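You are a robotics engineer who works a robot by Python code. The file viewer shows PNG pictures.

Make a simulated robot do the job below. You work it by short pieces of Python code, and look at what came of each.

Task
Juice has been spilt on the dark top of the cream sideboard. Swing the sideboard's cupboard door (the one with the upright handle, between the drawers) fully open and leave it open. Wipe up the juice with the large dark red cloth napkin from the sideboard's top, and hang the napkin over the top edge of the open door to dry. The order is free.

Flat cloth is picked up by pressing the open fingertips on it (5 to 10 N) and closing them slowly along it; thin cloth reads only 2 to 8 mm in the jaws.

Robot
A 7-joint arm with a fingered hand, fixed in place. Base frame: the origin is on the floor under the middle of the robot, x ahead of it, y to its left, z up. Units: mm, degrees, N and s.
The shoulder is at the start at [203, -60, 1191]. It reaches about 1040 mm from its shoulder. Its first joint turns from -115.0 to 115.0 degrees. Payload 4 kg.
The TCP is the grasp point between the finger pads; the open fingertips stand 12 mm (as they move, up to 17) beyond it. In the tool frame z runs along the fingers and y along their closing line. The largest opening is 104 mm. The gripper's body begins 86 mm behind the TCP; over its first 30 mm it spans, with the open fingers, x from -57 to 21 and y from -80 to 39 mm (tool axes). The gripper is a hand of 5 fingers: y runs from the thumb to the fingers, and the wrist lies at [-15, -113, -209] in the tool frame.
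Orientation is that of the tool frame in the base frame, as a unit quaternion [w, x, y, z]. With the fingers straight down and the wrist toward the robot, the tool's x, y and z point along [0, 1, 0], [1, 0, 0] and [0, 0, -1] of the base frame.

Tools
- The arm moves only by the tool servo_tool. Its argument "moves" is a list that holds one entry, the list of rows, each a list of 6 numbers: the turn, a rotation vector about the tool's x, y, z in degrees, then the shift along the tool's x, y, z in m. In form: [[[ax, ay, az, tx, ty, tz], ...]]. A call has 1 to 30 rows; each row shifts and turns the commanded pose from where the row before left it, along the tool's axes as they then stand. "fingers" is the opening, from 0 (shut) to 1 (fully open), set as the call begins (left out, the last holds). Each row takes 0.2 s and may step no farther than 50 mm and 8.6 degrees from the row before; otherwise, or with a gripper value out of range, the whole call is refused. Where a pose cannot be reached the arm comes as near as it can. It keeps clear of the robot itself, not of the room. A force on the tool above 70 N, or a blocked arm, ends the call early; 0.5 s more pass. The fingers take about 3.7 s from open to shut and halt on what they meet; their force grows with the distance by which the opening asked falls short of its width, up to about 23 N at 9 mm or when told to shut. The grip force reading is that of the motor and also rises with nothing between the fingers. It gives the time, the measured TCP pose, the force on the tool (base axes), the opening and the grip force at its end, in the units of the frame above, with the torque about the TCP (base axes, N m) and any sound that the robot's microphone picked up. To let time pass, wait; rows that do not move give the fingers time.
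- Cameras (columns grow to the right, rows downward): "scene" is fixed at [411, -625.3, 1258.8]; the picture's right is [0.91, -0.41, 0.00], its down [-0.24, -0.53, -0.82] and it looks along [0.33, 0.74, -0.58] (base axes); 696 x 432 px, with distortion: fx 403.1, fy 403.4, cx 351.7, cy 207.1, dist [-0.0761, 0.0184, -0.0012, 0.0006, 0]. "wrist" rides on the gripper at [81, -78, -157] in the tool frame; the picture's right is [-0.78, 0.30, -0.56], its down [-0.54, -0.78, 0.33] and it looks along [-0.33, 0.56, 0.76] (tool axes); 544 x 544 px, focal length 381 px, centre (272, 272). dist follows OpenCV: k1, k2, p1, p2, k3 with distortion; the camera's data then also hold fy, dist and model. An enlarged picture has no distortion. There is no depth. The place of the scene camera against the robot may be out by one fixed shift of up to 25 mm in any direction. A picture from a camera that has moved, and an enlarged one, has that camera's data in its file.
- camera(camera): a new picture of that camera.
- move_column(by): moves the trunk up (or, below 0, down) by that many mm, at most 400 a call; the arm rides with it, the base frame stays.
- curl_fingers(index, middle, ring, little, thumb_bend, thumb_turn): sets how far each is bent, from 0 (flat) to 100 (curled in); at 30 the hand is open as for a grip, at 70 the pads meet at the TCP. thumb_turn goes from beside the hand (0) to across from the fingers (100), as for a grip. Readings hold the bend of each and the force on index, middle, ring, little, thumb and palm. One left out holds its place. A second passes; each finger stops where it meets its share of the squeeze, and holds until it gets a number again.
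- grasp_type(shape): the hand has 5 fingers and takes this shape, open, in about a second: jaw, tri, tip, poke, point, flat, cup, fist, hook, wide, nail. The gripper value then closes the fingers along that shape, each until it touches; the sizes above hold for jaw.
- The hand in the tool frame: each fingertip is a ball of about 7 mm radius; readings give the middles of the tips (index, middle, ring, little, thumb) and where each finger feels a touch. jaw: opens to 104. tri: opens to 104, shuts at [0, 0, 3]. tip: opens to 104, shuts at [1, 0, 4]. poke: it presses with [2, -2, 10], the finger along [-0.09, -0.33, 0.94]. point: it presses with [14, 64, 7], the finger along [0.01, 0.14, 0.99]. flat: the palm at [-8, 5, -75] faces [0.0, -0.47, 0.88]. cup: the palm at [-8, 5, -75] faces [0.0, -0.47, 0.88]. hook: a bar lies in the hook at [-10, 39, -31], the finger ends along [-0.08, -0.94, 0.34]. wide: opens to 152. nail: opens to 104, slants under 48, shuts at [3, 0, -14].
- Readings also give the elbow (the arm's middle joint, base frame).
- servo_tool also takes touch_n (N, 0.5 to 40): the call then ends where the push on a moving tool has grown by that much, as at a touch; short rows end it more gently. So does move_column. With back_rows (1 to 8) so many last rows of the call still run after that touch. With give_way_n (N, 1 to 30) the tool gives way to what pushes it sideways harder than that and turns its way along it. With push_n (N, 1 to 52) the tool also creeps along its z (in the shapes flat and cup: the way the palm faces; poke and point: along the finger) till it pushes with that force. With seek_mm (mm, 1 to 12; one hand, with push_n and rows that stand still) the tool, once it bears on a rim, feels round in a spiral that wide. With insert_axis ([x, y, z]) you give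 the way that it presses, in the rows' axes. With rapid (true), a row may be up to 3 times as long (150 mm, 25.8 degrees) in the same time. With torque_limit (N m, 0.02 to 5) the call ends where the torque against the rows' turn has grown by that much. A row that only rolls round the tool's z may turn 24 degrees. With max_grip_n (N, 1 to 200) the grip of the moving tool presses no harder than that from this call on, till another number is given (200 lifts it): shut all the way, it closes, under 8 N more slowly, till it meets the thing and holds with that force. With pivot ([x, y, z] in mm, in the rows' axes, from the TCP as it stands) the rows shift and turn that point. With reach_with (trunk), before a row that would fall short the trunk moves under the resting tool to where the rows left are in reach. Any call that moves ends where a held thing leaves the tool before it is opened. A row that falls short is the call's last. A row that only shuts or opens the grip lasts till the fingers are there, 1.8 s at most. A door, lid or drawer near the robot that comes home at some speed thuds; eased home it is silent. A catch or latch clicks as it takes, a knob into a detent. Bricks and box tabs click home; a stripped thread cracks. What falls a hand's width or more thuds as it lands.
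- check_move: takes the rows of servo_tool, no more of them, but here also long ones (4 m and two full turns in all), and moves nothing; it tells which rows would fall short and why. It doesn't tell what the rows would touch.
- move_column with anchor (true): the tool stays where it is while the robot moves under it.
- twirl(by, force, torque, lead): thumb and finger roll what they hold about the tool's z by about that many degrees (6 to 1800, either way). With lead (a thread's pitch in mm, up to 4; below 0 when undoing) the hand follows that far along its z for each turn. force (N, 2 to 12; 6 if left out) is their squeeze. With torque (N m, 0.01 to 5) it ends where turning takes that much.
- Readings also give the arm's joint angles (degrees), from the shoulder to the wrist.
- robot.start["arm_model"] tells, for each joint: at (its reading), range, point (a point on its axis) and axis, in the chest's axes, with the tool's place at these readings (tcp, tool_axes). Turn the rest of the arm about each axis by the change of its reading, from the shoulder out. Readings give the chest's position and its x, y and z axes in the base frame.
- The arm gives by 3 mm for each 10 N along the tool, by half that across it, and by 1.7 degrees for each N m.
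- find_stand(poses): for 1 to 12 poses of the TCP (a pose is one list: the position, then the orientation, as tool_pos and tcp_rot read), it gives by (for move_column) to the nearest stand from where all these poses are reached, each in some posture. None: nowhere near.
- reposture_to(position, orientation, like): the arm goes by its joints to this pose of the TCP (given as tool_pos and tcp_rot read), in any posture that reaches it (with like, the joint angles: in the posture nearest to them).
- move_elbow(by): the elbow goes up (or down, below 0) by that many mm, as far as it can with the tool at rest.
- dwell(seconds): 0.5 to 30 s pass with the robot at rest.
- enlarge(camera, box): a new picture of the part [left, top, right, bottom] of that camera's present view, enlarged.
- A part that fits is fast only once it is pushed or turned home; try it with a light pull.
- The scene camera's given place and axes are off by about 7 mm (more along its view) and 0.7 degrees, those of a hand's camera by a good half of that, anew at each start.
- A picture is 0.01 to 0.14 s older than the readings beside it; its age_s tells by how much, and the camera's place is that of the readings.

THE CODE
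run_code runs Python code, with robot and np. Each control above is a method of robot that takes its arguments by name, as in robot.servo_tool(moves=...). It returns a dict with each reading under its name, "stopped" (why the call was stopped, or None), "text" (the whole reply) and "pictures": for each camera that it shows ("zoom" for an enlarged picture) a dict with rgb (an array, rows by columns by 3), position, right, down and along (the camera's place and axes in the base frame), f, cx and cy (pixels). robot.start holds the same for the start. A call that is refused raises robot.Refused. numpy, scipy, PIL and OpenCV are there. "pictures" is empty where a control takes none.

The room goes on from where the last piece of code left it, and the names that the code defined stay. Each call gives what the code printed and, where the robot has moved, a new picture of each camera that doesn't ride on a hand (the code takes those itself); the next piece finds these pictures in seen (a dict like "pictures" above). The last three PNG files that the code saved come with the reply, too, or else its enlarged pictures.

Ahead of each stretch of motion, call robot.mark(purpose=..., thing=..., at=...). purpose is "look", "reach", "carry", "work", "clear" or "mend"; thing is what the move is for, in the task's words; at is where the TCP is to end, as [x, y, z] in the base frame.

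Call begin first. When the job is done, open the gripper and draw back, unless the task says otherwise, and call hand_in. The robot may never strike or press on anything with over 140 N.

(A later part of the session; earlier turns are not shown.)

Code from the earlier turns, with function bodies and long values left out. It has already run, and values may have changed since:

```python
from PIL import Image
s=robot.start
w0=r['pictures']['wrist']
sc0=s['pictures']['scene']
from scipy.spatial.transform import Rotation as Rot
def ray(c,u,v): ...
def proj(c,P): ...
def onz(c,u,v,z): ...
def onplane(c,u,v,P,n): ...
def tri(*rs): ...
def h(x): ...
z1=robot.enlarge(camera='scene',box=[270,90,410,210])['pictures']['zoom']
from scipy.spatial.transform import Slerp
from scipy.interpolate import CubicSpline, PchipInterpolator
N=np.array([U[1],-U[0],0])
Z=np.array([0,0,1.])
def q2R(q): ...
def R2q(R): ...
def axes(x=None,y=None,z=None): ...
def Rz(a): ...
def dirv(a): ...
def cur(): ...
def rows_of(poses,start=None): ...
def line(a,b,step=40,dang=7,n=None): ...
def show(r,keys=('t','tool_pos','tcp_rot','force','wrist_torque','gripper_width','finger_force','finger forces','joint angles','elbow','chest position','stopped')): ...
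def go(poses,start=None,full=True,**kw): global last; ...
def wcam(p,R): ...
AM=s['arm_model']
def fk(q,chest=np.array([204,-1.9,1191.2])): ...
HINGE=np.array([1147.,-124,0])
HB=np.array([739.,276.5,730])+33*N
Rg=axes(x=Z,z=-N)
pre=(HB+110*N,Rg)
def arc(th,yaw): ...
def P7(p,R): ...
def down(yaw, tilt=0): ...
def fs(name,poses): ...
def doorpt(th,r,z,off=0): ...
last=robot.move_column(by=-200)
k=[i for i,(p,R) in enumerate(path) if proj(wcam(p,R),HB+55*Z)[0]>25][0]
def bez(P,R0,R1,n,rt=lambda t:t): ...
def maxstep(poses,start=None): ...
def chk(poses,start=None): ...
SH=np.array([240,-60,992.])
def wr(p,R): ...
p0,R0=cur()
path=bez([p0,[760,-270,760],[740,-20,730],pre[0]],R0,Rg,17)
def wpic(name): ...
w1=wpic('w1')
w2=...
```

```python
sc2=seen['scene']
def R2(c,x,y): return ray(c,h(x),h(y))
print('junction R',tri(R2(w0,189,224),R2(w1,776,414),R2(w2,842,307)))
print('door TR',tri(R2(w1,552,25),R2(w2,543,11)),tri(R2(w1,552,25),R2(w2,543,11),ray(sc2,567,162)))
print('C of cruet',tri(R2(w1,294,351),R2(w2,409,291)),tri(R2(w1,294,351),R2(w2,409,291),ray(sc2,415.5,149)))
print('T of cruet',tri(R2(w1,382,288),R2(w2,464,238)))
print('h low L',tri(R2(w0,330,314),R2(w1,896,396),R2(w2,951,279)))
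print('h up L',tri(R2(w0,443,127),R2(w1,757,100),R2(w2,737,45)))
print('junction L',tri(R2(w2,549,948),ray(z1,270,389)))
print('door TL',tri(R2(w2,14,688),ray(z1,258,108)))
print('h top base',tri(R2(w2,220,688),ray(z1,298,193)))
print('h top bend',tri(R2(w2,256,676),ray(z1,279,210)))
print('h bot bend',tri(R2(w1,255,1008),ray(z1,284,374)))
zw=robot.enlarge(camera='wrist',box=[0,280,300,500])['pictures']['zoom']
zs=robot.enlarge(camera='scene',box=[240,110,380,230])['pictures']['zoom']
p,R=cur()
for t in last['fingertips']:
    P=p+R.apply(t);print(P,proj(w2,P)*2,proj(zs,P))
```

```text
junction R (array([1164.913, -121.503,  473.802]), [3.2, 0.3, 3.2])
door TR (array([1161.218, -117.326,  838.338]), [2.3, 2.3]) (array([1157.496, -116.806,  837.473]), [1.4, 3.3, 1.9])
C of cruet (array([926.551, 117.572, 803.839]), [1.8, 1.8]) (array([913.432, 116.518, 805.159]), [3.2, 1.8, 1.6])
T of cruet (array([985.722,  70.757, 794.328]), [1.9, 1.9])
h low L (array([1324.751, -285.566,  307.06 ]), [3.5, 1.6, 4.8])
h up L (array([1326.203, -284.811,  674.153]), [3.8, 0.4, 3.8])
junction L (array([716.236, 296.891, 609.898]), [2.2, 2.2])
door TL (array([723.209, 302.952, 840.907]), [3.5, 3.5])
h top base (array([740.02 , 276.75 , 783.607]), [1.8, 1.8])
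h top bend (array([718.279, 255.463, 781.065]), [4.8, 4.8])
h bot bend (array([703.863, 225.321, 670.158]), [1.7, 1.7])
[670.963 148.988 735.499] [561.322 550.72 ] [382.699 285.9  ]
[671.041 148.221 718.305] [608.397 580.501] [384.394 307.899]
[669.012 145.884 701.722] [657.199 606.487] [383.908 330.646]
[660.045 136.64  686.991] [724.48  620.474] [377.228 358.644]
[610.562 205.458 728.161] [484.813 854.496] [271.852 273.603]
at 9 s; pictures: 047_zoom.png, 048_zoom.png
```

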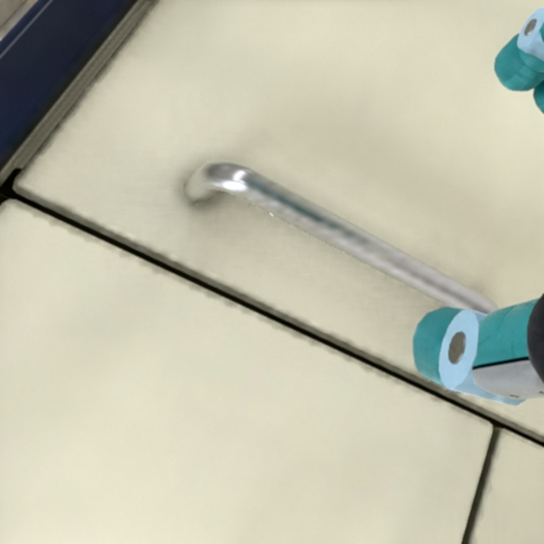

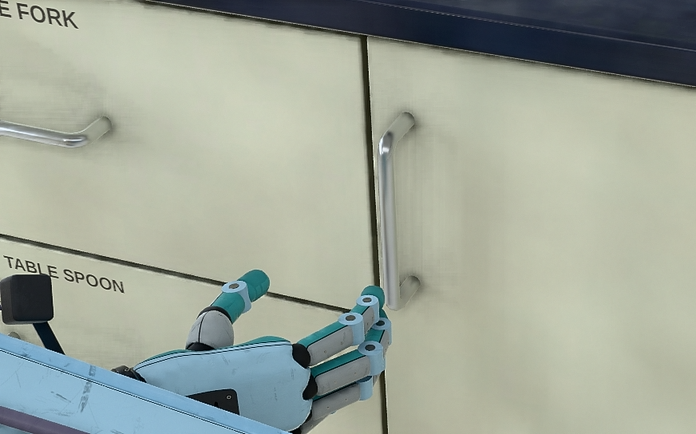

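```python
from scipy.optimize import least_squares
def camR(c): return np.array([c['right'],c['down'],c['along']]).T
def fixS(c,x):
    d=dict(c);Q=Rot.from_rotvec(np.radians(x[3:6]))
    d['position']=np.array(c['position'])+x[:3]
    for k in('right','down','along'): d[k]=Q.apply(np.array(c[k]))
    return d
def fixW(c,x):
    d=dict(c);M=camR(c);Q=Rot.from_rotvec(M@np.radians(x[3:6]))
    d['position']=np.array(c['position'])+M@x[:3]
    for k in('right','down','along'): d[k]=Q.apply(np.array(c[k]))
    return d
def tips(r): return [np.array(r['tool_pos'])+q2R(r['tcp_rot']).apply(t) for t in r['fingertips']]
r2=last
H=lambda x,y:(h(x),h(y))
known=[('s',sc0,tips(s)[4],H(817,495),2),('s',sc0,tips(s)[0],H(1048,408),2),('s',sc0,tips(s)[1],H(1081,433),2),('s',sc0,tips(s)[2],H(1115,447),2),
('s',zs,tips(r2)[4],(257,281),2),('s',zs,tips(r2)[0],(372,296),2),
('w',w2,tips(r2)[0],H(570,555),2),('w',w2,tips(r2)[1],H(614,586),2),('w',w2,tips(r2)[2],H(663,609),2),('w',w2,tips(r2)[4],H(488,858),3),('w',w0,tips(s)[4],H(472,945),3),('w',w0,tips(s)[0],H(587,508),2)]
# params: 0-5 scene, 6-11 wrist, 12,13 hinge xy, 14 ang, 15 width, 16 ztop, 17 zbot, 18 zjR, 19 zjL, 20 handle u, 21 hz top, 22 hz bot, 23 standoff, 24,25 C, 26,27,28 drawer handle
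def model(x):
    u=dirv(x[14]);n=dirv(x[14]-90);O=np.array([x[12],x[13],0])
    f=lambda a,z,b=0:O+a*u+z*Z+b*n
    return dict(TR=f(0,x[16]),BR=f(0,x[17]),JR=f(0,x[18]),TL=f(-x[15],x[16]),BL=f(-x[15],x[17]),JL=f(-x[15],x[19]),HT=f(-x[20],x[21]),HBo=f(-x[20],x[22]),
      HTb=f(-x[20],x[21]-3,x[23]-3),HBb=f(-x[20],x[22]+3,x[23]-3),C=f(x[24],x[25]),DL=f(x[26],x[27]),DU=f(x[26],x[28]),BAR=f(-x[20],715,x[23]))
obs=[('w',w0,'JR',H(189,224),1),('w',w1,'JR',H(776,414),1),('w',w2,'JR',H(842,307),1),('s',sc0,'JR',H(1054,560),1),
('w',w1,'TR',H(552,25),1.5),('w',w2,'TR',H(543,11),1.5),('w',w0,'BR',H(138,387),1.5),('s',sc0,'BR',H(991,720),1),('s',sc0,'BL',H(648,622),1),
('w',w2,'TL',H(11,692),1.5),('w',w2,'JL',H(549,948),1),('s',z1,'JL',(270,389),2),
('w',w2,'HT',H(220,688),2),('s',zs,'HT',(405,121),3),('s',zs,'HBo',(412,284),3),('w',w1,'HBo',H(228,990),5),
('w',w2,'HTb',H(252,676),3),('s',zs,'HTb',(386,141),4),('w',w1,'HBb',H(257,1008),3),('s',zs,'HBb',(395,301),4),
('w',w1,'C',H(294,351),1),('w',w2,'C',H(409,291),1),('s',sc0,'C',H(832,299),1),
('w',w0,'DL',H(330,314),1.5),('w',w1,'DL',H(896,396),1.5),('w',w2,'DL',H(951,279),1.5),('s',sc0,'DL',H(1188,683),1.5),
('w',w0,'DU',H(443,127),1.5),('w',w1,'DU',H(757,100),1.5),('w',w2,'DU',H(737,45),1.5),('s',sc0,'DU',H(1302,486),1.5)]
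lines=[('w',w2,H(400,751)),('w',w2,H(490,799)),('w',w1,H(120,938)),('s',zs,(389,220))]
def res(x):
    F=lambda k,c: fixS(c,x[:6]) if k=='s' else fixW(c,x[6:12])
    m=model(x);o=[x[:3]/12,x[3:6]/0.5,x[6:9]/3,x[9:12]/0.3]
    for k,c,P,uv,sg in known: o.append((proj(F(k,c),P)-uv)/sg)
    for k,c,nm,uv,sg in obs: o.append((proj(F(k,c),m[nm])-uv)/sg)
    for k,c,uv in lines:
        oo,d=ray(F(k,c),*uv);nn=np.cross(d,Z);nn/=np.linalg.norm(nn);o.append([(m['BAR']-oo)@nn/0.8])
    return np.concatenate(o)
x0=np.r_[np.zeros(12),1157,-120,-44.5,605,840,100,475,610,575,785,645,33,-340,805,235,310,675]
sol=least_squares(res,x0);X=sol.x
sd=np.sqrt(np.diag(np.linalg.inv(sol.jac.T@sol.jac)))
print(X);print(sd);print(np.sqrt(np.mean(sol.fun**2)),np.abs(sol.fun).max());print(model(X))
```

```text
[   4.184   20.555   -0.873   -0.333   -0.121   -0.648   -1.881   -0.88    -4.273    0.175   -0.087    0.117 1155.481 -119.099  -44.973  603.315  843.3
  113.004  483.959  604.59   569.684  784.762  645.01    37.905 -333.24   808.691  229.928  316.227  680.888]
[2.513 1.502 2.145 0.093 0.127 0.155 0.743 0.753 1.309 0.108 0.139 0.115 2.84  1.444 0.204 2.564 1.13  5.402 2.871 1.859 2.545 1.274 2.061 1.928 2.231 1.095
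 2.544 4.717 2.725]
0.5888663989182468 1.7129133254896114
{'TR': array([1155.481, -119.099,  843.3  ]), 'BR': array([1155.481, -119.099,  113.004]), 'JR': array([1155.481, -119.099,  483.959]), 'TL': array([728.67 , 307.306, 843.3  ]), 'BL': array([728.67 , 307.306, 113.004]), 'JL': array([728.67 , 307.306, 604.59 ]), 'HT': array([752.462, 283.537, 784.762]), 'HBo': array([752.462, 283.537, 645.01 ]), 'HTb': array([727.793, 258.844, 781.762]), 'HBb': array([727.793, 258.844, 648.01 ]), 'C': array([919.733, 116.425, 808.691]), 'DL': array([1318.141, -281.606,  316.227]), 'DU': array([1318.141, -281.606,  680.888]), 'BAR': array([725.673, 256.721, 715.   ])}
at 9 s; pictures: none, as the robot has not moved
```

```python
S_=lambda c:fixS(c,X[:6]);W_=lambda c:fixW(c,X[6:12])
ang=-45.0;U=dirv(ang);N=dirv(ang-90)
HINGE=np.array([1155.5,-119.1,0])-2*U
BAR=np.array([725.7,256.7,728])
Rg=axes(x=Z,z=-N)
lo=np.array(AM['range'])[:,0];hi=np.array(AM['range'])[:,1]
def ik(p,R,q0,chest,ez=None,wq=0.02):
    def f(q):
        P,S,pts=fk(q,chest)
        o=[P-p,(R.inv()*S).as_rotvec(degrees=True)*4,wq*(q-q0)]
        if ez is not None:o.append([0.02*(pts[3][2]-ez)])
        return np.concatenate(o)
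    r=least_squares(f,np.clip(q0,lo+.01,hi-.01),bounds=(lo,hi),max_nfev=60)
    return r.x,np.linalg.norm(r.fun[:6]),fk(r.x,chest)[2]
def doordist(P,th):
    a=dirv(ang+180+th);b=dirv(ang+270+th);d=P-HINGE
    v=np.array([d@a,d@b,d[2]]);return np.linalg.norm(v-np.clip(v,[0,-20,110],[602,0,843]))
def armclear(pts,th):
    return [round(min(doordist(pts[i]+(pts[j]-pts[i])*t,th) for t in np.linspace(0,1,12))) for i,j in((1,3),(3,5))]
ch=np.array(last['chest position']);q=np.array(last['joint angles'])
print(fk(q,ch)[0],fk(q,ch)[2][3])
def arc(th,yaw,deep=7):
    R=Rz(yaw)*Rg
    return (HINGE+Rz(th).apply(BAR-HINGE)+R.apply([0,0,deep]),R)
yaw=lambda t: 30*np.sin(min(t/60,1)*np.pi/2)
for ez in (None,500,1400):
    q=np.array(last['joint angles']);print(ez)
    for th in range(0,80,7):
        q,e,pts=ik(*arc(th,yaw(th)),q,ch,ez);print(th,q.round(0),round(e,1),pts[3].round(0),pts[5].round(0),armclear(pts,th))
```

```text
[639.259 174.214 731.34 ] [ 593.796 -212.568  811.577]
None
0 [  19.  112.   59.  122.  -33. -105.   12.] 0.0 [ 614. -153.  812.] [502. 194. 713.] [407, 253]
7 [  27.  108.   49.  132.  -39. -103.   15.] 0.0 [ 605. -212.  835.] [467. 118. 713.] [413, 252]
14 [  35.  102.   38.  139.  -46. -100.   20.] 0.0 [ 589. -271.  871.] [440.  39. 713.] [423, 251]
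21 [ 42.  95.  26. 143. -56. -96.  28.] 0.0 [ 566. -324.  920.] [422. -42. 713.] [393, 249]
28 [ 47.  87.  16. 143. -68. -92.  39.] 0.0 [ 537. -364.  977.] [ 412. -124.  713.] [355, 247]
35 [ 51.  80.   7. 139. -79. -90.  51.] 0.0 [ 510. -386. 1029.] [ 410. -204.  713.] [322, 244]
42 [ 54.  75.   1. 133. -88. -90.  63.] 0.0 [ 489. -397. 1066.] [ 414. -283.  713.] [299, 241]
49 [ 56.  72.  -2. 124. -94. -91.  74.] 0.0 [ 473. -403. 1085.] [ 425. -358.  713.] [287, 236]
56 [ 57.  71.  -4. 114. -97. -94.  84.] 0.0 [ 462. -409. 1090.] [ 442. -429.  713.] [283, 221]
63 [ 58.  72.  -5. 103. -98. -96.  94.] 0.0 [ 455. -416. 1082.] [ 464. -495.  713.] [282, 201]
70 [ 59.  75.  -5.  89. -97. -97. 105.] 0.0 [ 452. -422. 1063.] [ 494. -558.  713.] [274, 185]
77 [ 60.  80.  -4.  74. -96. -98. 116.] 0.0 [ 452. -427. 1030.] [ 531. -617.  713.] [261, 176]
500
0 [ 44. 155.  74. 122. -55. -68. -24.] 0.0 [ 388. -150.  604.] [502. 194. 713.] [564, 253]
7 [ 77. 155.  49. 132. -52. -56. -29.] 0.0 [ 306. -204.  597.] [467. 118. 713.] [551, 252]
14 [112. 151.  28. 139. -42. -37. -40.] 0.0 [ 193. -226.  604.] [440.  39. 713.] [494, 251]
21 [112. 137.  33. 143. -40. -28. -31.] 0.1 [ 162. -311.  658.] [422. -42. 713.] [435, 249]
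28 [112. 123.  38. 143. -53. -18.  -6.] 0.1 [ 137. -382.  735.] [ 412. -124.  713.] [388, 247]
35 [112. 111.  42. 139. -98. -14.  48.] 0.2 [ 121. -427.  813.] [ 410. -204.  713.] [357, 244]
42 [ 112.  103.   45.  132. -134.  -21.   92.] 0.3 [ 114. -448.  872.] [ 414. -283.  713.] [348, 240]
49 [ 112.   99.   49.  124. -151.  -30.  115.] 0.3 [ 113. -455.  902.] [ 425. -358.  713.] [355, 236]
56 [ 112.   99.   54.  114. -163.  -38.  131.] 0.3 [ 115. -456.  901.] [ 442. -429.  713.] [376, 231]
63 [ 108.   99.   57.  102. -164.  -46.  137.] 0.3 [ 142. -465.  908.] [ 464. -495.  713.] [397, 225]
70 [ 103.   99.   59.   89. -164.  -53.  141.] 0.3 [ 182. -472.  908.] [ 494. -558.  713.] [410, 219]
77 [  96.  100.   62.   74. -164.  -61.  145.] 0.2 [ 235. -475.  901.] [ 531. -617.  713.] [403, 212]
1400
0 [   3.   91.   44.  122.   -9. -115.   41.] 1.5 [664. -51. 954.] [503. 193. 714.] [319, 251]
7 [  13.   94.   40.  132.  -25. -115.   35.] 0.8 [ 656. -126.  933.] [468. 117. 713.] [326, 251]
14 [  18.   91.   29.  139.  -36. -115.   38.] 0.6 [ 649. -170.  950.] [441.  38. 713.] [324, 249]
21 [  21.   87.   16.  143.  -48. -115.   43.] 0.4 [ 640. -204.  977.] [422. -43. 713.] [317, 245]
28 [  24.   83.    2.  143.  -60. -115.   50.] 0.3 [ 629. -231. 1004.] [ 412. -124.  713.] [290, 237]
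35 [  40.   79.   -1.  139.  -76. -102.   53.] 0.3 [ 567. -330. 1034.] [ 410. -204.  713.] [294, 244]
42 [ 51.  75.  -1. 133. -87. -92.  63.] 0.2 [ 502. -387. 1066.] [ 414. -283.  713.] [293, 241]
49 [ 58.  72.  -0. 124. -95. -89.  74.] 0.2 [ 461. -411. 1086.] [ 425. -358.  713.] [293, 236]
56 [ 61.  71.  -0. 114. -99. -89.  85.] 0.2 [ 440. -422. 1091.] [ 442. -429.  713.] [295, 229]
63 [  63.   72.   -0.  103. -101.  -91.   95.] 0.2 [ 431. -429. 1084.] [ 464. -495.  713.] [295, 212]
70 [  63.   75.   -0.   89. -101.  -93.  105.] 0.2 [ 430. -433. 1065.] [ 494. -558.  713.] [288, 195]
77 [ 62.  79.   0.  74. -99. -95. 116.] 0.2 [ 436. -435. 1031.] [ 531. -617.  713.] [273, 184]
at 9 s; pictures: none, as the robot has not moved
```

```python
g=arc(0,0,9)
robot.mark(purpose='reach',thing='upright handle of the cupboard door',at=[float(v) for v in g[0]])
p0,R0=cur()
ps=[(g[0]+d*N,Rg) for d in (92,60,34,15,5,0)]
print(maxstep(ps))
go(ps,fingers=0.42,full=False)
w3=wpic('w3')
print(proj(W_(w3),BAR)*2,proj(W_(w3),model(X)['HTb'])*2)
```

```text
(np.float64(0.7), np.float64(36.7))
t: 11.6; tool_pos: [733.6, 263.2, 729.9]; tcp_rot: [-0.273, 0.654, 0.268, 0.653]; force: [0.3, -0.7, -1.4]; wrist_torque: [-0.01, -0.02, 0.01]; gripper_width: 43.2; finger_force: 0.2; finger forces: [0.0, 0.0, 0.0, 0.0, 0.0, 0.0]; joint angles: [19.3, 112.5, 59.7, 122.1, -32.6, -104.3, 11.8]; elbow: [615.9, -155.9, 810.4]; chest position: [241.2, -0.7, 991.4]; stopped: None
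[574.693 681.867] [384.652 573.723]
at 12 s; pictures: scene, w3.png
```

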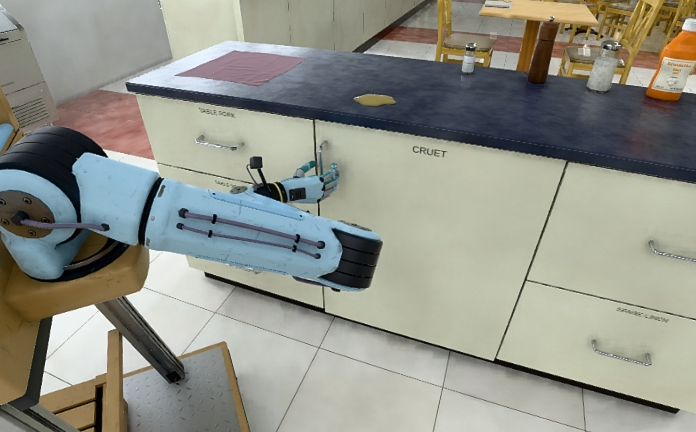

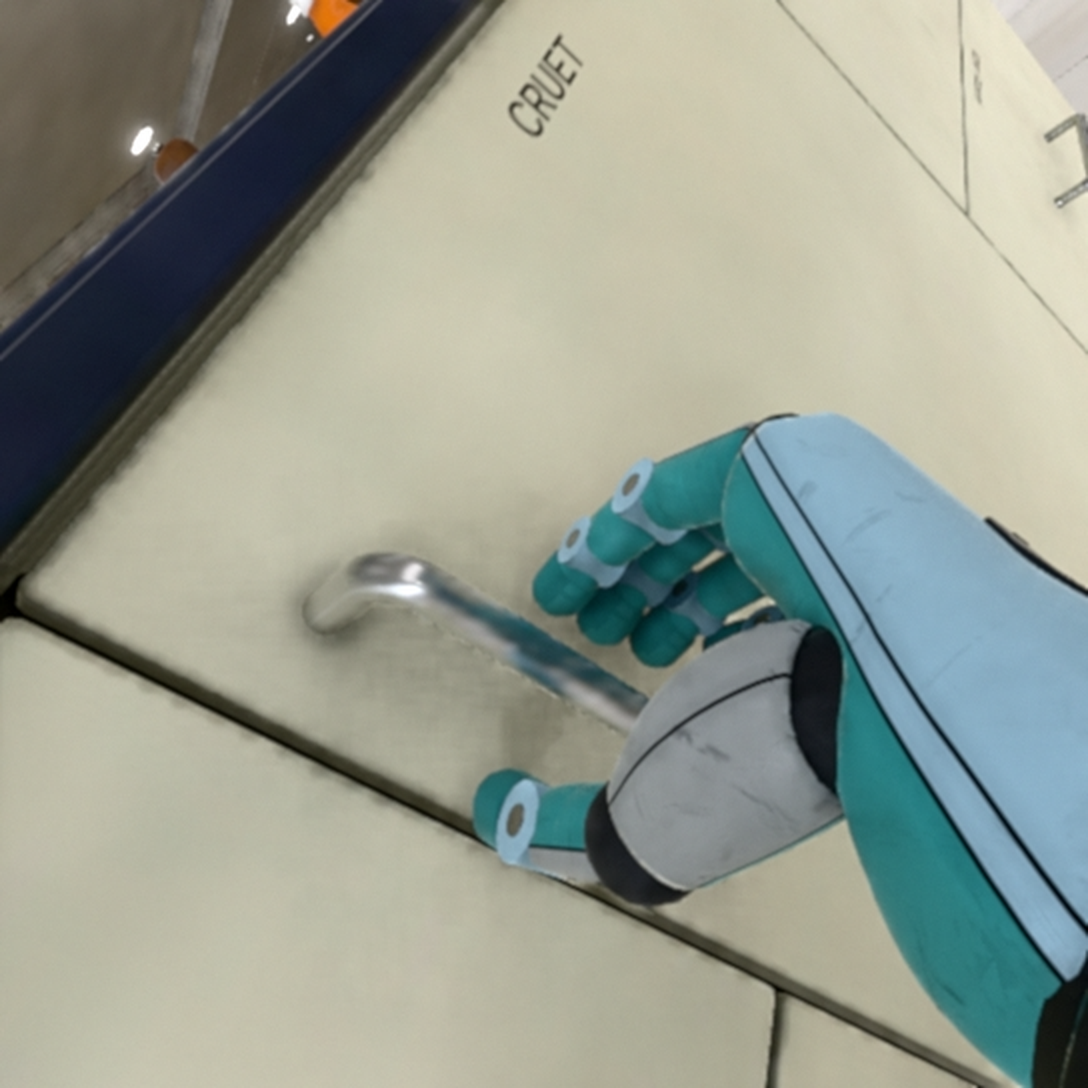

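```python
last=robot.servo_tool(moves=[[[0,0,0,0,0,0]]],fingers=0.0);print(last['text'])
print(tri(R2(W_(w3),778,989),R2(W_(w2),549,948)),tri(R2(W_(w3),11,610),R2(W_(w2),11,692)),tri(R2(W_(w3),325,610),R2(W_(w2),220,688)))
ths=[0.3,0.9,1.8,3,4.5,6.5,9,12,15,18,21,24,27,30,33,36,39,42,45,48,51,54,57,60,63,66,68.5,70.5,71.6,72]
pull=[arc(t,yaw(t),9) for t in ths]
print(maxstep(pull),chk(pull))
```

```text
t: 13.9
tool_pos: [733.7, 263.4, 729.9]
tcp_rot: [-0.272, 0.654, 0.269, 0.653]
force: [0.2, 1.2, 0.1]
mean force: [0.24, -0.16, 0.1]
wrist_torque: [-0.09, -0.13, 0.04]
gripper_width: 0.1
finger_force: 23.0
shape: jaw
bend: [71.0, 72.0, 72.0, 70.0, 70.0, 100.0]
finger forces: [8.0, 0.1, 2.7, 3.8, 20.7, 0.1]
fingertips: [[8.1, 2.3, 4.3], [-11.5, 0.6, 0.9], [-28.1, -0.9, -0.6], [-42.4, 9.1, -11.9], [-0.3, -4.5, 2.1]]
touch: [[9.6, 4.6, -11.9], -, [-29.7, 3.4, -10.2], [-42.8, 5.1, -12.7], [0.7, -5.4, -6.7]]
joint angles: [19.3, 112.4, 59.6, 122.1, -32.7, -104.2, 11.8]
elbow: [615.9, -155.9, 810.4]
joints allow a turn about the tool's z of: [0.0, -330.0]
trunk travel left (down, up): [-526.0, 384.0]
chest position: [241.2, -0.6, 991.4]
chest axes: [[1.0, 0.0, -0.0011], [0.0, 1.0, 0.0], [0.0011, 0.0, 1.0]]
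(array([726.685, 307.049, 605.83 ]), [0.5, 0.5]) (array([741.176, 316.095, 844.229]), [0.7, 0.7]) (array([747.75 , 281.257, 785.15 ]), [0.3, 0.3])
(np.float64(2.3), np.float64(29.8)) every row is in reach
at 14 s; pictures: scene
```

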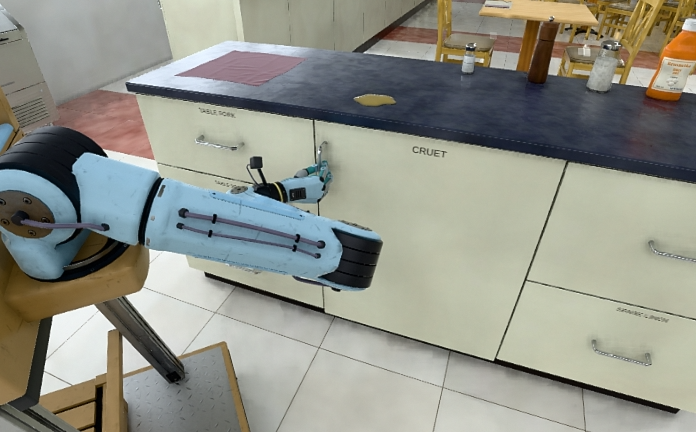

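```python
p0,R0=cur()
BAR=p0+R0.apply([0,0,-12])
robot.mark(purpose='work',thing='cupboard door',at=[float(v) for v in arc(72,30,12)[0]])
ths=[0.3,0.9,1.8,3,4.5,6.5,9,11.5,14,16.5,19,21.5,24,26.5,28.5,30]
pull=[arc(t,yaw(t),12) for t in ths]
go(pull);print(pull[-1][0])
w4=wpic('w4')
```

```text
t: 17.7
tool_pos: [601.4, -0.7, 729.6]
tcp_rot: [-0.386, 0.587, 0.388, 0.596]
force: [9.4, -1.9, 3.0]
wrist_torque: [-0.1, -0.27, 0.16]
gripper_width: 0.1
finger_force: 23.0
shape: jaw
bend: [70.0, 72.0, 73.0, 70.0, 71.0, 100.0]
finger forces: [8.9, 0.0, 0.9, 6.5, 3.3, 0.0]
fingertips: [[6.0, 3.8, 3.7], [-11.5, 0.6, 0.9], [-27.3, -3.0, -0.6], [-43.3, 7.2, -12.5], [0.1, -2.8, 0.7]]
touch: [[8.0, 6.4, -17.1], -, [-29.3, 5.2, -15.7], [-44.6, 5.0, -15.9], [0.0, -5.9, -19.4]]
joint angles: [54.7, 86.5, 17.6, 141.9, -72.7, -84.3, 39.6]
elbow: [493.9, -398.7, 979.3]
joints allow a turn about the tool's z of: [10.0, -280.0]
trunk travel left (down, up): [-526.0, 384.0]
chest position: [241.2, 0.1, 990.6]
chest axes: [[1.0, 0.0001, -0.0011], [-0.0001, 1.0, 0.0008], [0.0011, -0.0008, 1.0]]
[601.207   1.542 729.896]
at 18 s; pictures: scene, w4.png
```

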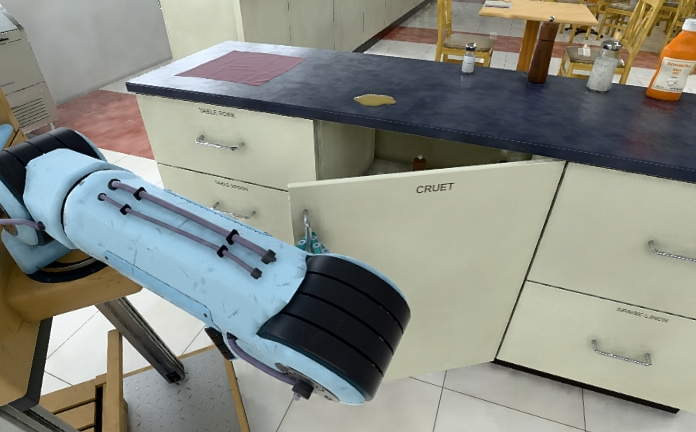

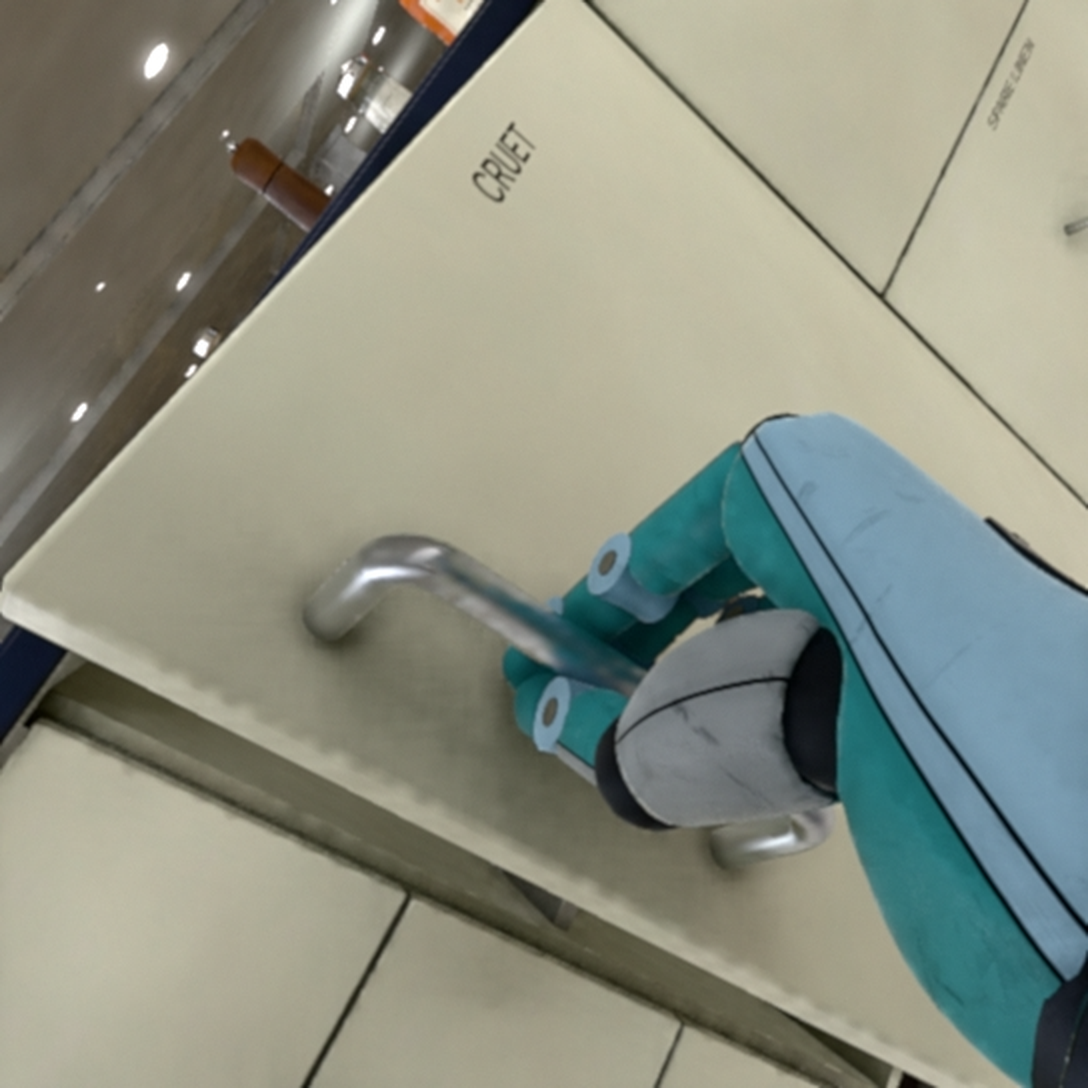

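```python
p0,R0=cur()
b=p0+R0.apply([0,0,-18]);d=b-HINGE
a0=np.degrees(np.arctan2(*(BAR-HINGE)[[1,0]]));th0=np.degrees(np.arctan2(d[1],d[0]))%360-a0;r0=np.hypot(*d[:2]);print(a0,th0,r0)
ths=np.array([32.5,34,36,38.5,41,43.5,46,48.5,51,53.5,56,58.5,61,63.5,65.8,67.8,69.5,70.8,71.6,72])
pull=[]
for i,t in enumerate(ths):
    r=r0-1.5*min(1,(i+1)/3)-1.5*(t-th0)/40
    R=Rz(21.2+(t-th0)/(72-th0)*12)*Rg
    pull.append((HINGE+r*dirv(a0+t)+730*Z+R.apply([0,0,18]),R))
print(maxstep(pull));c=chk(pull);print(c)
if c.startswith('every'):
    go(pull);print(pull[-1][0])
    w5=wpic('w5')
```

```text
139.0160503809837 30.808534249441294 568.8406857073333
(np.float64(0.8), np.float64(24.7))
every row is in reach
t: 22.1
tool_pos: [672.3, -389.3, 728.4]
tcp_rot: [-0.447, 0.548, 0.447, 0.548]
force: [6.5, 3.4, 3.9]
wrist_torque: [0.05, -0.24, 0.16]
gripper_width: 0.1
finger_force: 22.5
shape: jaw
bend: [70.0, 72.0, 73.0, 70.0, 72.0, 100.0]
finger forces: [5.1, 0.0, 0.6, 6.6, 4.8, 0.0]
fingertips: [[6.0, 3.8, 3.7], [-11.6, 1.2, 0.7], [-27.3, -3.0, -0.6], [-43.3, 7.2, -12.5], [0.3, -2.4, 1.1]]
touch: [[7.5, 5.6, -20.7], -, [-28.5, 6.3, -19.5], [-44.7, 5.6, -18.6], [1.1, -5.4, -19.9]]
joint angles: [62.5, 75.7, 1.7, 85.1, -103.3, -92.8, 109.0]
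elbow: [434.5, -431.7, 1056.2]
joints allow a turn about the tool's z of: [70.0, -80.0]
trunk travel left (down, up): [-526.0, 384.0]
chest position: [241.1, -0.2, 990.6]
chest axes: [[1.0, 0.0, -0.001], [0.0, 1.0, 0.0011], [0.001, -0.0011, 1.0]]
[ 672.867 -391.609  730.   ]
at 22 s; pictures: scene, w5.png
```

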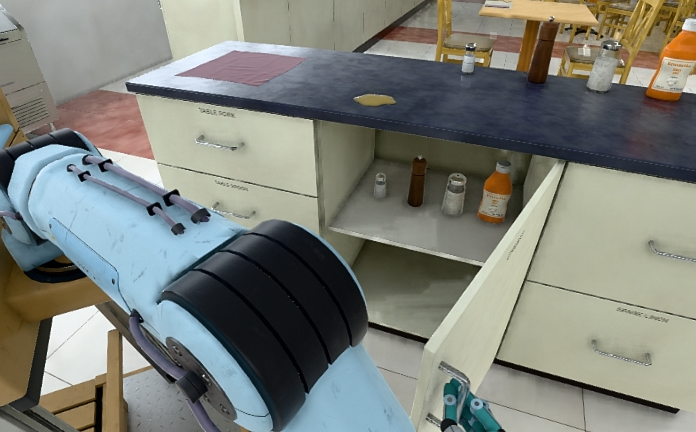

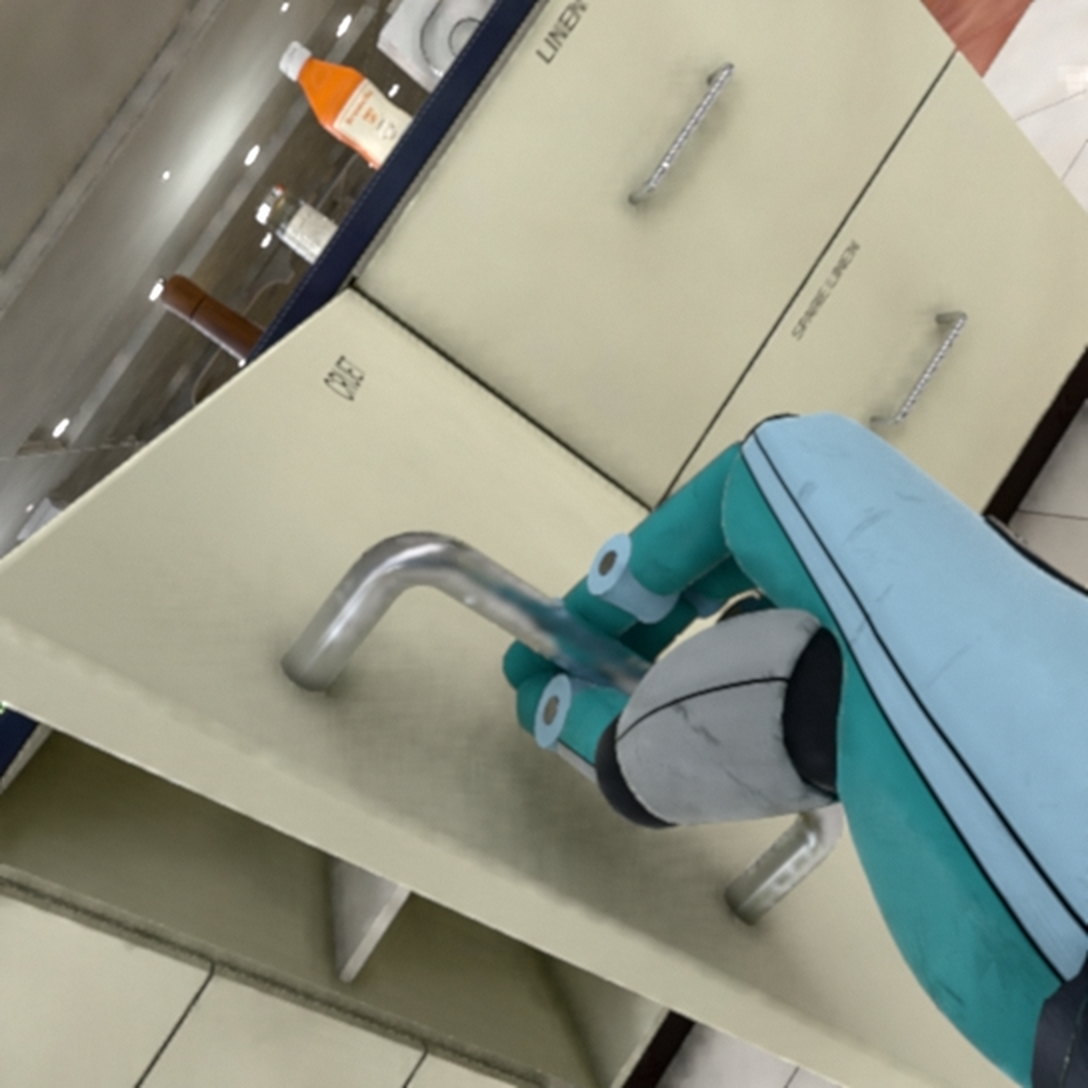

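```python
p0,R0=cur()
b=p0+R0.apply([0,0,-20]);d=b-HINGE
th0=np.degrees(np.arctan2(d[1],d[0]))%360-a0;r0=np.hypot(*d[:2]);print(a0,th0,r0)
def pullp(t,y1,t1):
    R=Rz(33.3+(t-th0)/(t1-th0)*(y1-33.3))*Rg
    r=r0-2.0*min(1,(t-th0)/12)
    return (HINGE+r*dirv(a0+t)+729*Z+R.apply([0,0,20]),R)
for t1,y1 in [(92,28),(92,24),(92,20),(96,20),(96,16)]:
    ps=[pullp(t,y1,t1) for t in np.arange(74,t1+.1,2)]
    print(t1,y1,round(np.linalg.norm(wr(*ps[-1])-SH)),chk(ps))
```

```text
139.0160503809837 71.92371832787714 566.3985121335172
92 28 805 every row is in reach
92 24 791 every row is in reach
92 20 777 every row is in reach
96 20 811 would fall short: row 12 (row 12: the arm is stretched; short by 8.0 mm and 0.0 degrees; the last pose is in reach with the trunk moved by -50.0 mm; with reach_with the robot looks for a place from which the rows are in reach)
96 16 797 every row is in reach
at 22 s; pictures: scene
```

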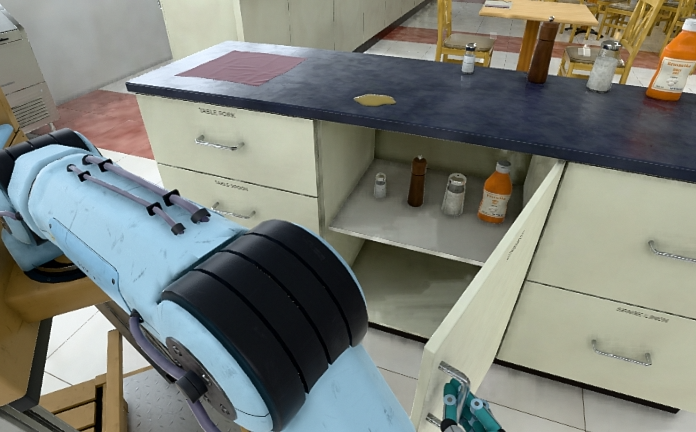

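```python
robot.mark(purpose='work',thing='cupboard door',at=[float(v) for v in pullp(92.5,24,92.5)[0]])
ps=[pullp(t,24,92.5) for t in (73,74.5,76.3,78.2,80.1,82,83.6,85,86)]
go(ps,full=False);print(ps[-1][0])
if last['stopped'] is None and np.linalg.norm(last['force'])<18:
    ps2=[pullp(t,24,92.5) for t in np.arange(86.5,92.6,0.5)]
    go(ps2,start=ps[-1],touch_n=9);print(ps2[-1][0])
w6=wpic('w6')
```

```text
t: 24.4; tool_pos: [761.1, -496.8, 728.0]; tcp_rot: [-0.416, 0.572, 0.415, 0.572]; force: [6.2, 6.2, 2.9]; wrist_torque: [0.12, -0.28, 0.16]; gripper_width: 0.1; finger_force: 23.3; finger forces: [4.0, 0.0, 0.0, 7.8, 4.6, 0.0]; joint angles: [61.5, 86.0, 3.5, 54.9, -97.1, -91.2, 129.1]; elbow: [445.1, -434.3, 984.8]; chest position: [241.0, -0.1, 990.9]; stopped: None
[ 761.309 -497.873  729.   ]
t: 27.6
tool_pos: [809.5, -539.9, 727.9]
tcp_rot: [-0.401, 0.582, 0.399, 0.584]
force: [7.3, 9.3, 2.5]
wrist_torque: [0.15, -0.44, 0.14]
gripper_width: 0.1
finger_force: 23.0
shape: jaw
bend: [70.0, 72.0, 73.0, 70.0, 71.0, 100.0]
finger forces: [4.0, 0.0, 0.1, 11.6, 8.3, 0.0]
fingertips: [[6.7, 3.0, 3.6], [-11.3, 0.3, 0.6], [-26.9, -2.9, -1.6], [-42.9, 6.1, -10.8], [0.6, -3.0, 1.1]]
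touch: [[8.0, 4.8, -19.4], -, -, [-45.3, 6.1, -19.0], [0.9, -6.2, -19.8]]
joint angles: [59.6, 96.0, 3.9, 30.9, -94.1, -89.2, 143.3]
elbow: [453.3, -418.2, 909.9]
joints allow a turn about the tool's z of: [30.0, -10.0]
trunk travel left (down, up): [-526.0, 384.0]
chest position: [241.1, -0.1, 990.9]
chest axes: [[1.0, 0.0, -0.0011], [0.0, 1.0, 0.001], [0.0011, -0.001, 1.0]]
[ 810.031 -540.815  729.   ]
at 28 s; pictures: scene, w6.png
```

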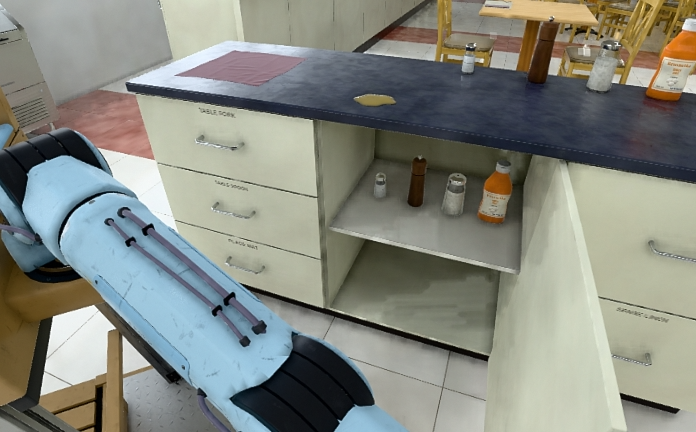

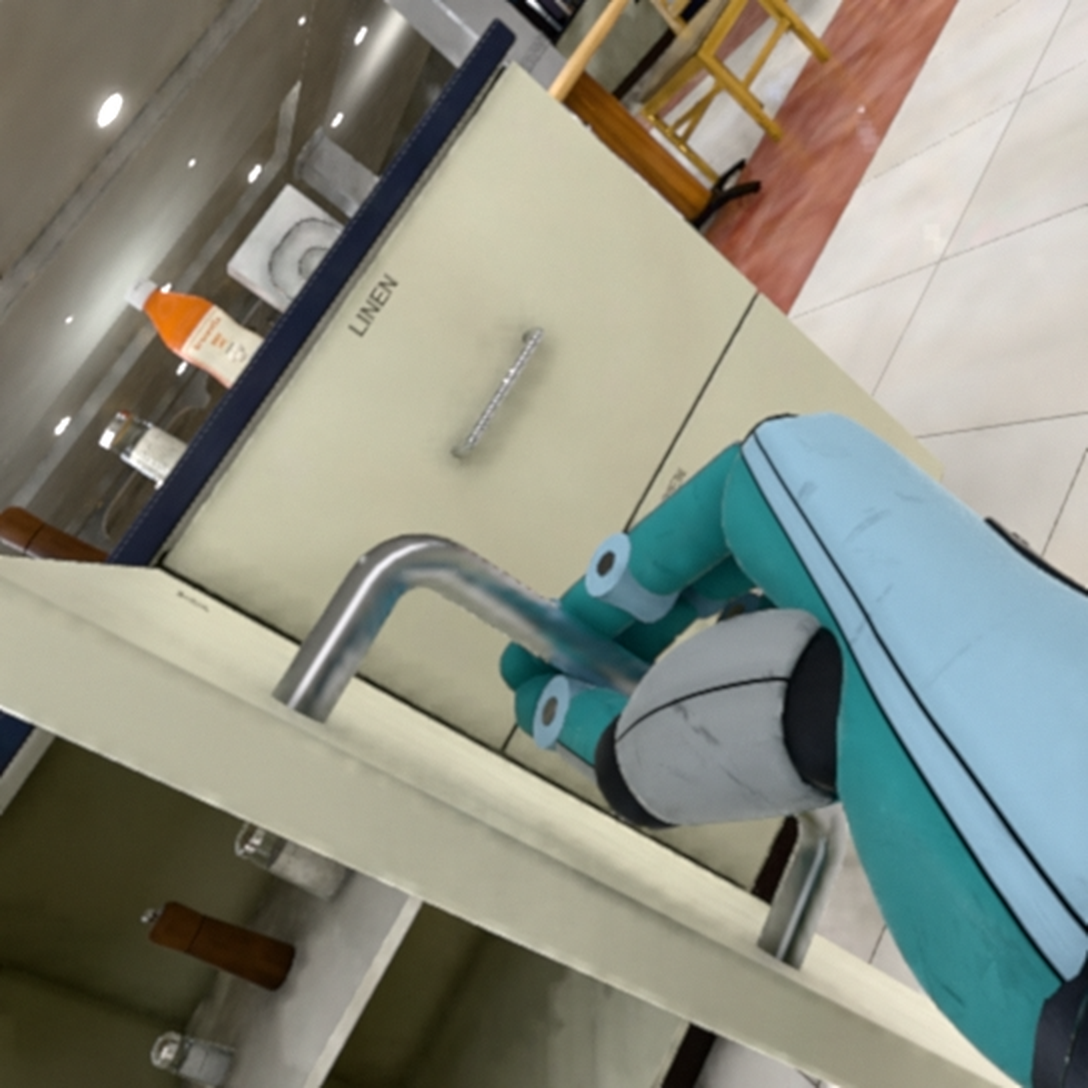

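```python
TH=92.4
er=dirv(135+TH);et=dirv(225+TH)
p0,R0=cur();print((p0-HINGE)@er,(p0-HINGE)@et)
def dp(r,t,z,th=None):
    th=TH if th is None else th
    return HINGE+r*dirv(135+th)+t*dirv(225+th)+z*Z
def Rh(hd): return axes(x=Z,z=dirv(hd))
def spline(way,counts):
    P=np.array([w[0] for w in way]);k=np.r_[0,np.cumsum(counts)]
    cs=CubicSpline(k,P,bc_type='natural');sl=Slerp(k,Rot.concatenate([w[1] for w in way]))
    return [(cs(t),sl(t)) for t in range(1,k[-1]+1)]
zz=R0.apply([0,0,1])
way=[(p0,R0),(p0-22*zz,R0),(p0-62*zz,Rh(65)),(dp(650,30,738),Rh(47)),(dp(660,-25,748),Rh(31)),(dp(625,-72,760),Rh(15)),(dp(565,-70,770),Rh(3)),(dp(550,-50,772),Rh(0))]
ps=spline(way,[2,2,3,2,2,2,2]);print(maxstep(ps))
HP=np.array([[6,18,6,8],[-28,18,2,8],[0,-18,5,8],[0,-27,-18,10],[0,-38,-55,14],[0,-40,-90,16],[10,38,-18,10],[10,45,-40,10],[10,30,-80,14],[81,-78,-157,30],[-15,-113,-209,60],[-15,-60,-140,45]])
for p,R in ps: print(p,round(min(doordist(p+R.apply(v[:3]),TH)-v[3] for v in HP)))
push=[(dp(550,-50,772,t),Rh(0)) for t in np.arange(96,125,4)]
print(chk(ps+push))
ch=np.array(last['chest position']);q=np.array(last['joint angles'])
for p,R in ps:
    q,e,pts=ik(p,R,q,ch);print(q.round(0),round(e,1),pts[3].round(0),armclear(pts,TH))
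```

```text
544.0324910776432 32.138061559233336
(np.float64(8.0), np.float64(32.9))
[ 805.886 -548.193  728.001] 7
[ 801.583 -560.426  727.813] 12
[ 795.782 -578.7    727.33 ] 19
[ 787.189 -597.746  727.656] 28
[ 774.6   -611.494  729.832] 32
[ 757.654 -618.025  733.511] 34
[ 736.199 -616.455  738.   ] 37
[ 711.309 -606.041  742.777] 42
[ 688.945 -586.588  748.   ] 44
[ 675.982 -559.123  753.858] 43
[ 678.039 -529.011  760.   ] 35
[ 696.884 -502.645  765.789] 30
[ 720.124 -486.199  770.   ] 25
[ 735.445 -483.437  771.737] 16
[ 744.999 -488.695  772.   ] 5
would fall short: row 3, 4 (row 3: the arm is stretched; short by 11.0 mm and 1.0 degrees; another posture of the arm reaches the last pose; with reach_with the robot looks for a place from which the rows are in reach)
[ 60. 100.   4.  23. -94. -90. 148.] 0.0 [ 449. -414.  881.] [315, 173]
[ 60. 105.   4.  12. -94. -91. 154.] 2.7 [ 441. -405.  844.] [324, 181]
[ 61. 105.   3.  11. -94. -90. 154.] 6.0 [ 433. -409.  845.] [329, 195]
[ 63. 105.   2.  11. -92. -89. 154.] 9.0 [ 425. -414.  846.] [334, 210]
[ 64. 109.   3.   2. -91. -86. 159.] 1.5 [ 412. -406.  813.] [350, 227]
[ 65. 110.   3.   2. -90. -85. 158.] 19.5 [ 403. -409.  811.] [357, 243]
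[ 67. 110.   4.   2. -89. -86. 157.] 43.2 [ 393. -411.  806.] [365, 259]
[ 68. 112.   5.   2. -87. -86. 155.] 78.0 [ 383. -411.  798.] [374, 276]
[ 69. 113.   6.   2. -85. -87. 152.] 117.1 [ 376. -407.  787.] [382, 286]
[ 69. 116.   8.   2. -81. -88. 148.] 158.1 [ 376. -399.  773.] [386, 283]
[ 67. 118.  12.   2. -76. -87. 142.] 195.9 [ 386. -382.  755.] [383, 259]
[ 63. 121.  16.   2. -70. -86. 134.] 220.5 [ 407. -359.  739.] [375, 210]
[ 57. 124.  23.   2. -62. -83. 123.] 234.7 [ 434. -328.  724.] [370, 142]
[ 54. 124.  25.   2. -58. -82. 119.] 234.1 [ 447. -317.  722.] [367, 112]
[ 53. 125.  26.   2. -55. -80. 116.] 230.7 [ 454. -310.  722.] [365, 95]
at 28 s; pictures: scene
```

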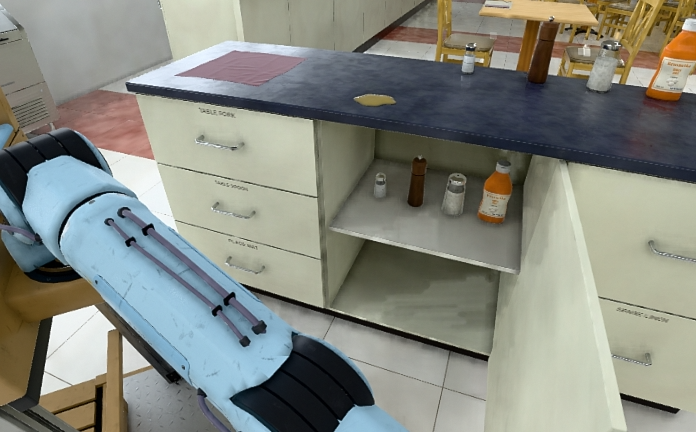

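```python
way=[(p0,R0),(p0-22*dirv(68)+2*Z,Rh(65)),(p0-58*dirv(64)+8*Z,Rh(57)),(dp(645,22,744),Rh(41)),(dp(655,-28,752),Rh(27)),(dp(622,-72,762),Rh(13)),(dp(565,-72,770),Rh(3)),(dp(550,-56,772),Rh(0))]
ps=spline(way,[2,2,3,2,2,2,2]);print(maxstep(ps))
for p,R in ps: print(p,round(min(doordist(p+R.apply(v[:3]),TH)-v[3] for v in HP)),round(np.linalg.norm(wr(p,R)-SH)),R.inv().apply(p0-20*zz-p).round(0))
print(chk(ps+push))
```

```text
(np.float64(7.0), np.float64(31.2))
[ 806.013 -548.705  728.476] 6 792 [ -1.   0. -11.]
[ 801.259 -560.298  729.9  ] 10 791 [-2.  0.  2.]
[ 794.12  -576.095  732.673] 13 784 [-5. -1. 19.]
[ 784.074 -592.03   735.9  ] 22 777 [-8. -3. 38.]
[ 770.783 -603.449  738.641] 23 759 [-11.  -3.  55.]
[ 754.044 -608.812  741.154] 24 735 [-13.   0.  70.]
[ 733.695 -607.36   744.   ] 28 705 [-16.   8.  84.]
[ 710.646 -598.321  747.622] 35 661 [-20.  18.  98.]
[ 690.121 -580.877  752.   ] 40 613 [-24.  31. 110.]
[ 678.198 -555.365  756.937] 40 562 [-29.  45. 116.]
[ 680.07  -526.803  762.   ] 34 517 [-34.  58. 112.]
[ 697.403 -501.323  766.631] 31 491 [-39.  71.  96.]
[ 718.652 -484.846  770.   ] 27 480 [-42.  78.  80.]
[ 732.351 -481.022  771.54 ] 20 482 [-44.  79.  68.]
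[ 740.583 -484.634  772.   ] 11 487 [-44.  74.  62.]
every row is in reach
at 28 s; pictures: scene
```

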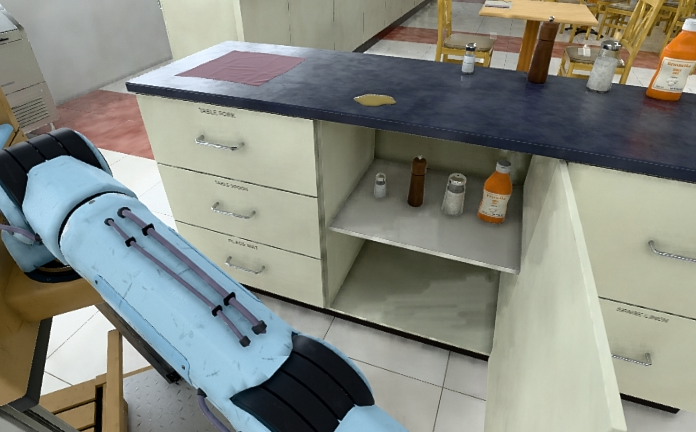

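```python
robot.mark(purpose='clear',thing='upright handle of the cupboard door',at=[float(v) for v in p0])
last=robot.servo_tool(moves=[[[0,0,0,0,0,0]]],fingers=0.22);show(last);print(last['fingertips'])
if last['gripper_width']>18:
    robot.mark(purpose='reach',thing='inner face of the cupboard door',at=[float(v) for v in ps[-1][0]])
    go(ps);print(ps[-1][0])
    w7=wpic('w7')
```

```text
t: 30.0; tool_pos: [809.2, -539.4, 728.5]; tcp_rot: [-0.402, 0.58, 0.399, 0.586]; force: [0.0, 0.2, 0.2]; wrist_torque: [-0.01, 0.03, 0.01]; gripper_width: 22.1; finger_force: 0.1; finger forces: [0.1, 0.0, 0.1, 0.1, 0.0, 0.0]; joint angles: [59.5, 96.1, 4.0, 30.8, -94.0, -89.4, 143.3]; elbow: [452.7, -420.3, 906.2]; chest position: [240.2, -1.8, 991.0]; stopped: None
[[6.8, 19.1, 4.0], [-10.4, 18.3, 3.4], [-26.9, 18.3, -0.5], [-43.5, 21.1, -12.5], [-0.1, -19.8, 2.3]]
t: 33.7
tool_pos: [740.0, -488.6, 772.0]
tcp_rot: [0.004, 0.712, 0.001, 0.702]
force: [-0.1, 0.4, -0.5]
wrist_torque: [-0.02, -0.01, 0.05]
gripper_width: 22.0
finger_force: 0.1
shape: jaw
bend: [61.0, 61.0, 61.0, 61.0, 62.0, 100.0]
finger forces: [0.0, 0.1, 0.0, 0.0, 0.0, 0.0]
fingertips: [[6.8, 19.1, 4.0], [-10.4, 18.3, 3.4], [-26.9, 18.3, -0.5], [-43.5, 21.1, -12.5], [-0.1, -19.8, 2.3]]
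joint angles: [69.2, 68.9, 24.2, 117.3, -20.8, -85.3, 66.6]
elbow: [401.3, -436.2, 1109.9]
joints allow a turn about the tool's z of: [260.0, -350.0]
trunk travel left (down, up): [-527.0, 383.0]
chest position: [240.2, -1.5, 990.6]
chest axes: [[1.0, 0.0001, -0.0009], [-0.0001, 1.0, 0.0011], [0.0009, -0.0011, 1.0]]
[ 740.583 -484.634  772.   ]
at 34 s; pictures: scene, w7.png
```

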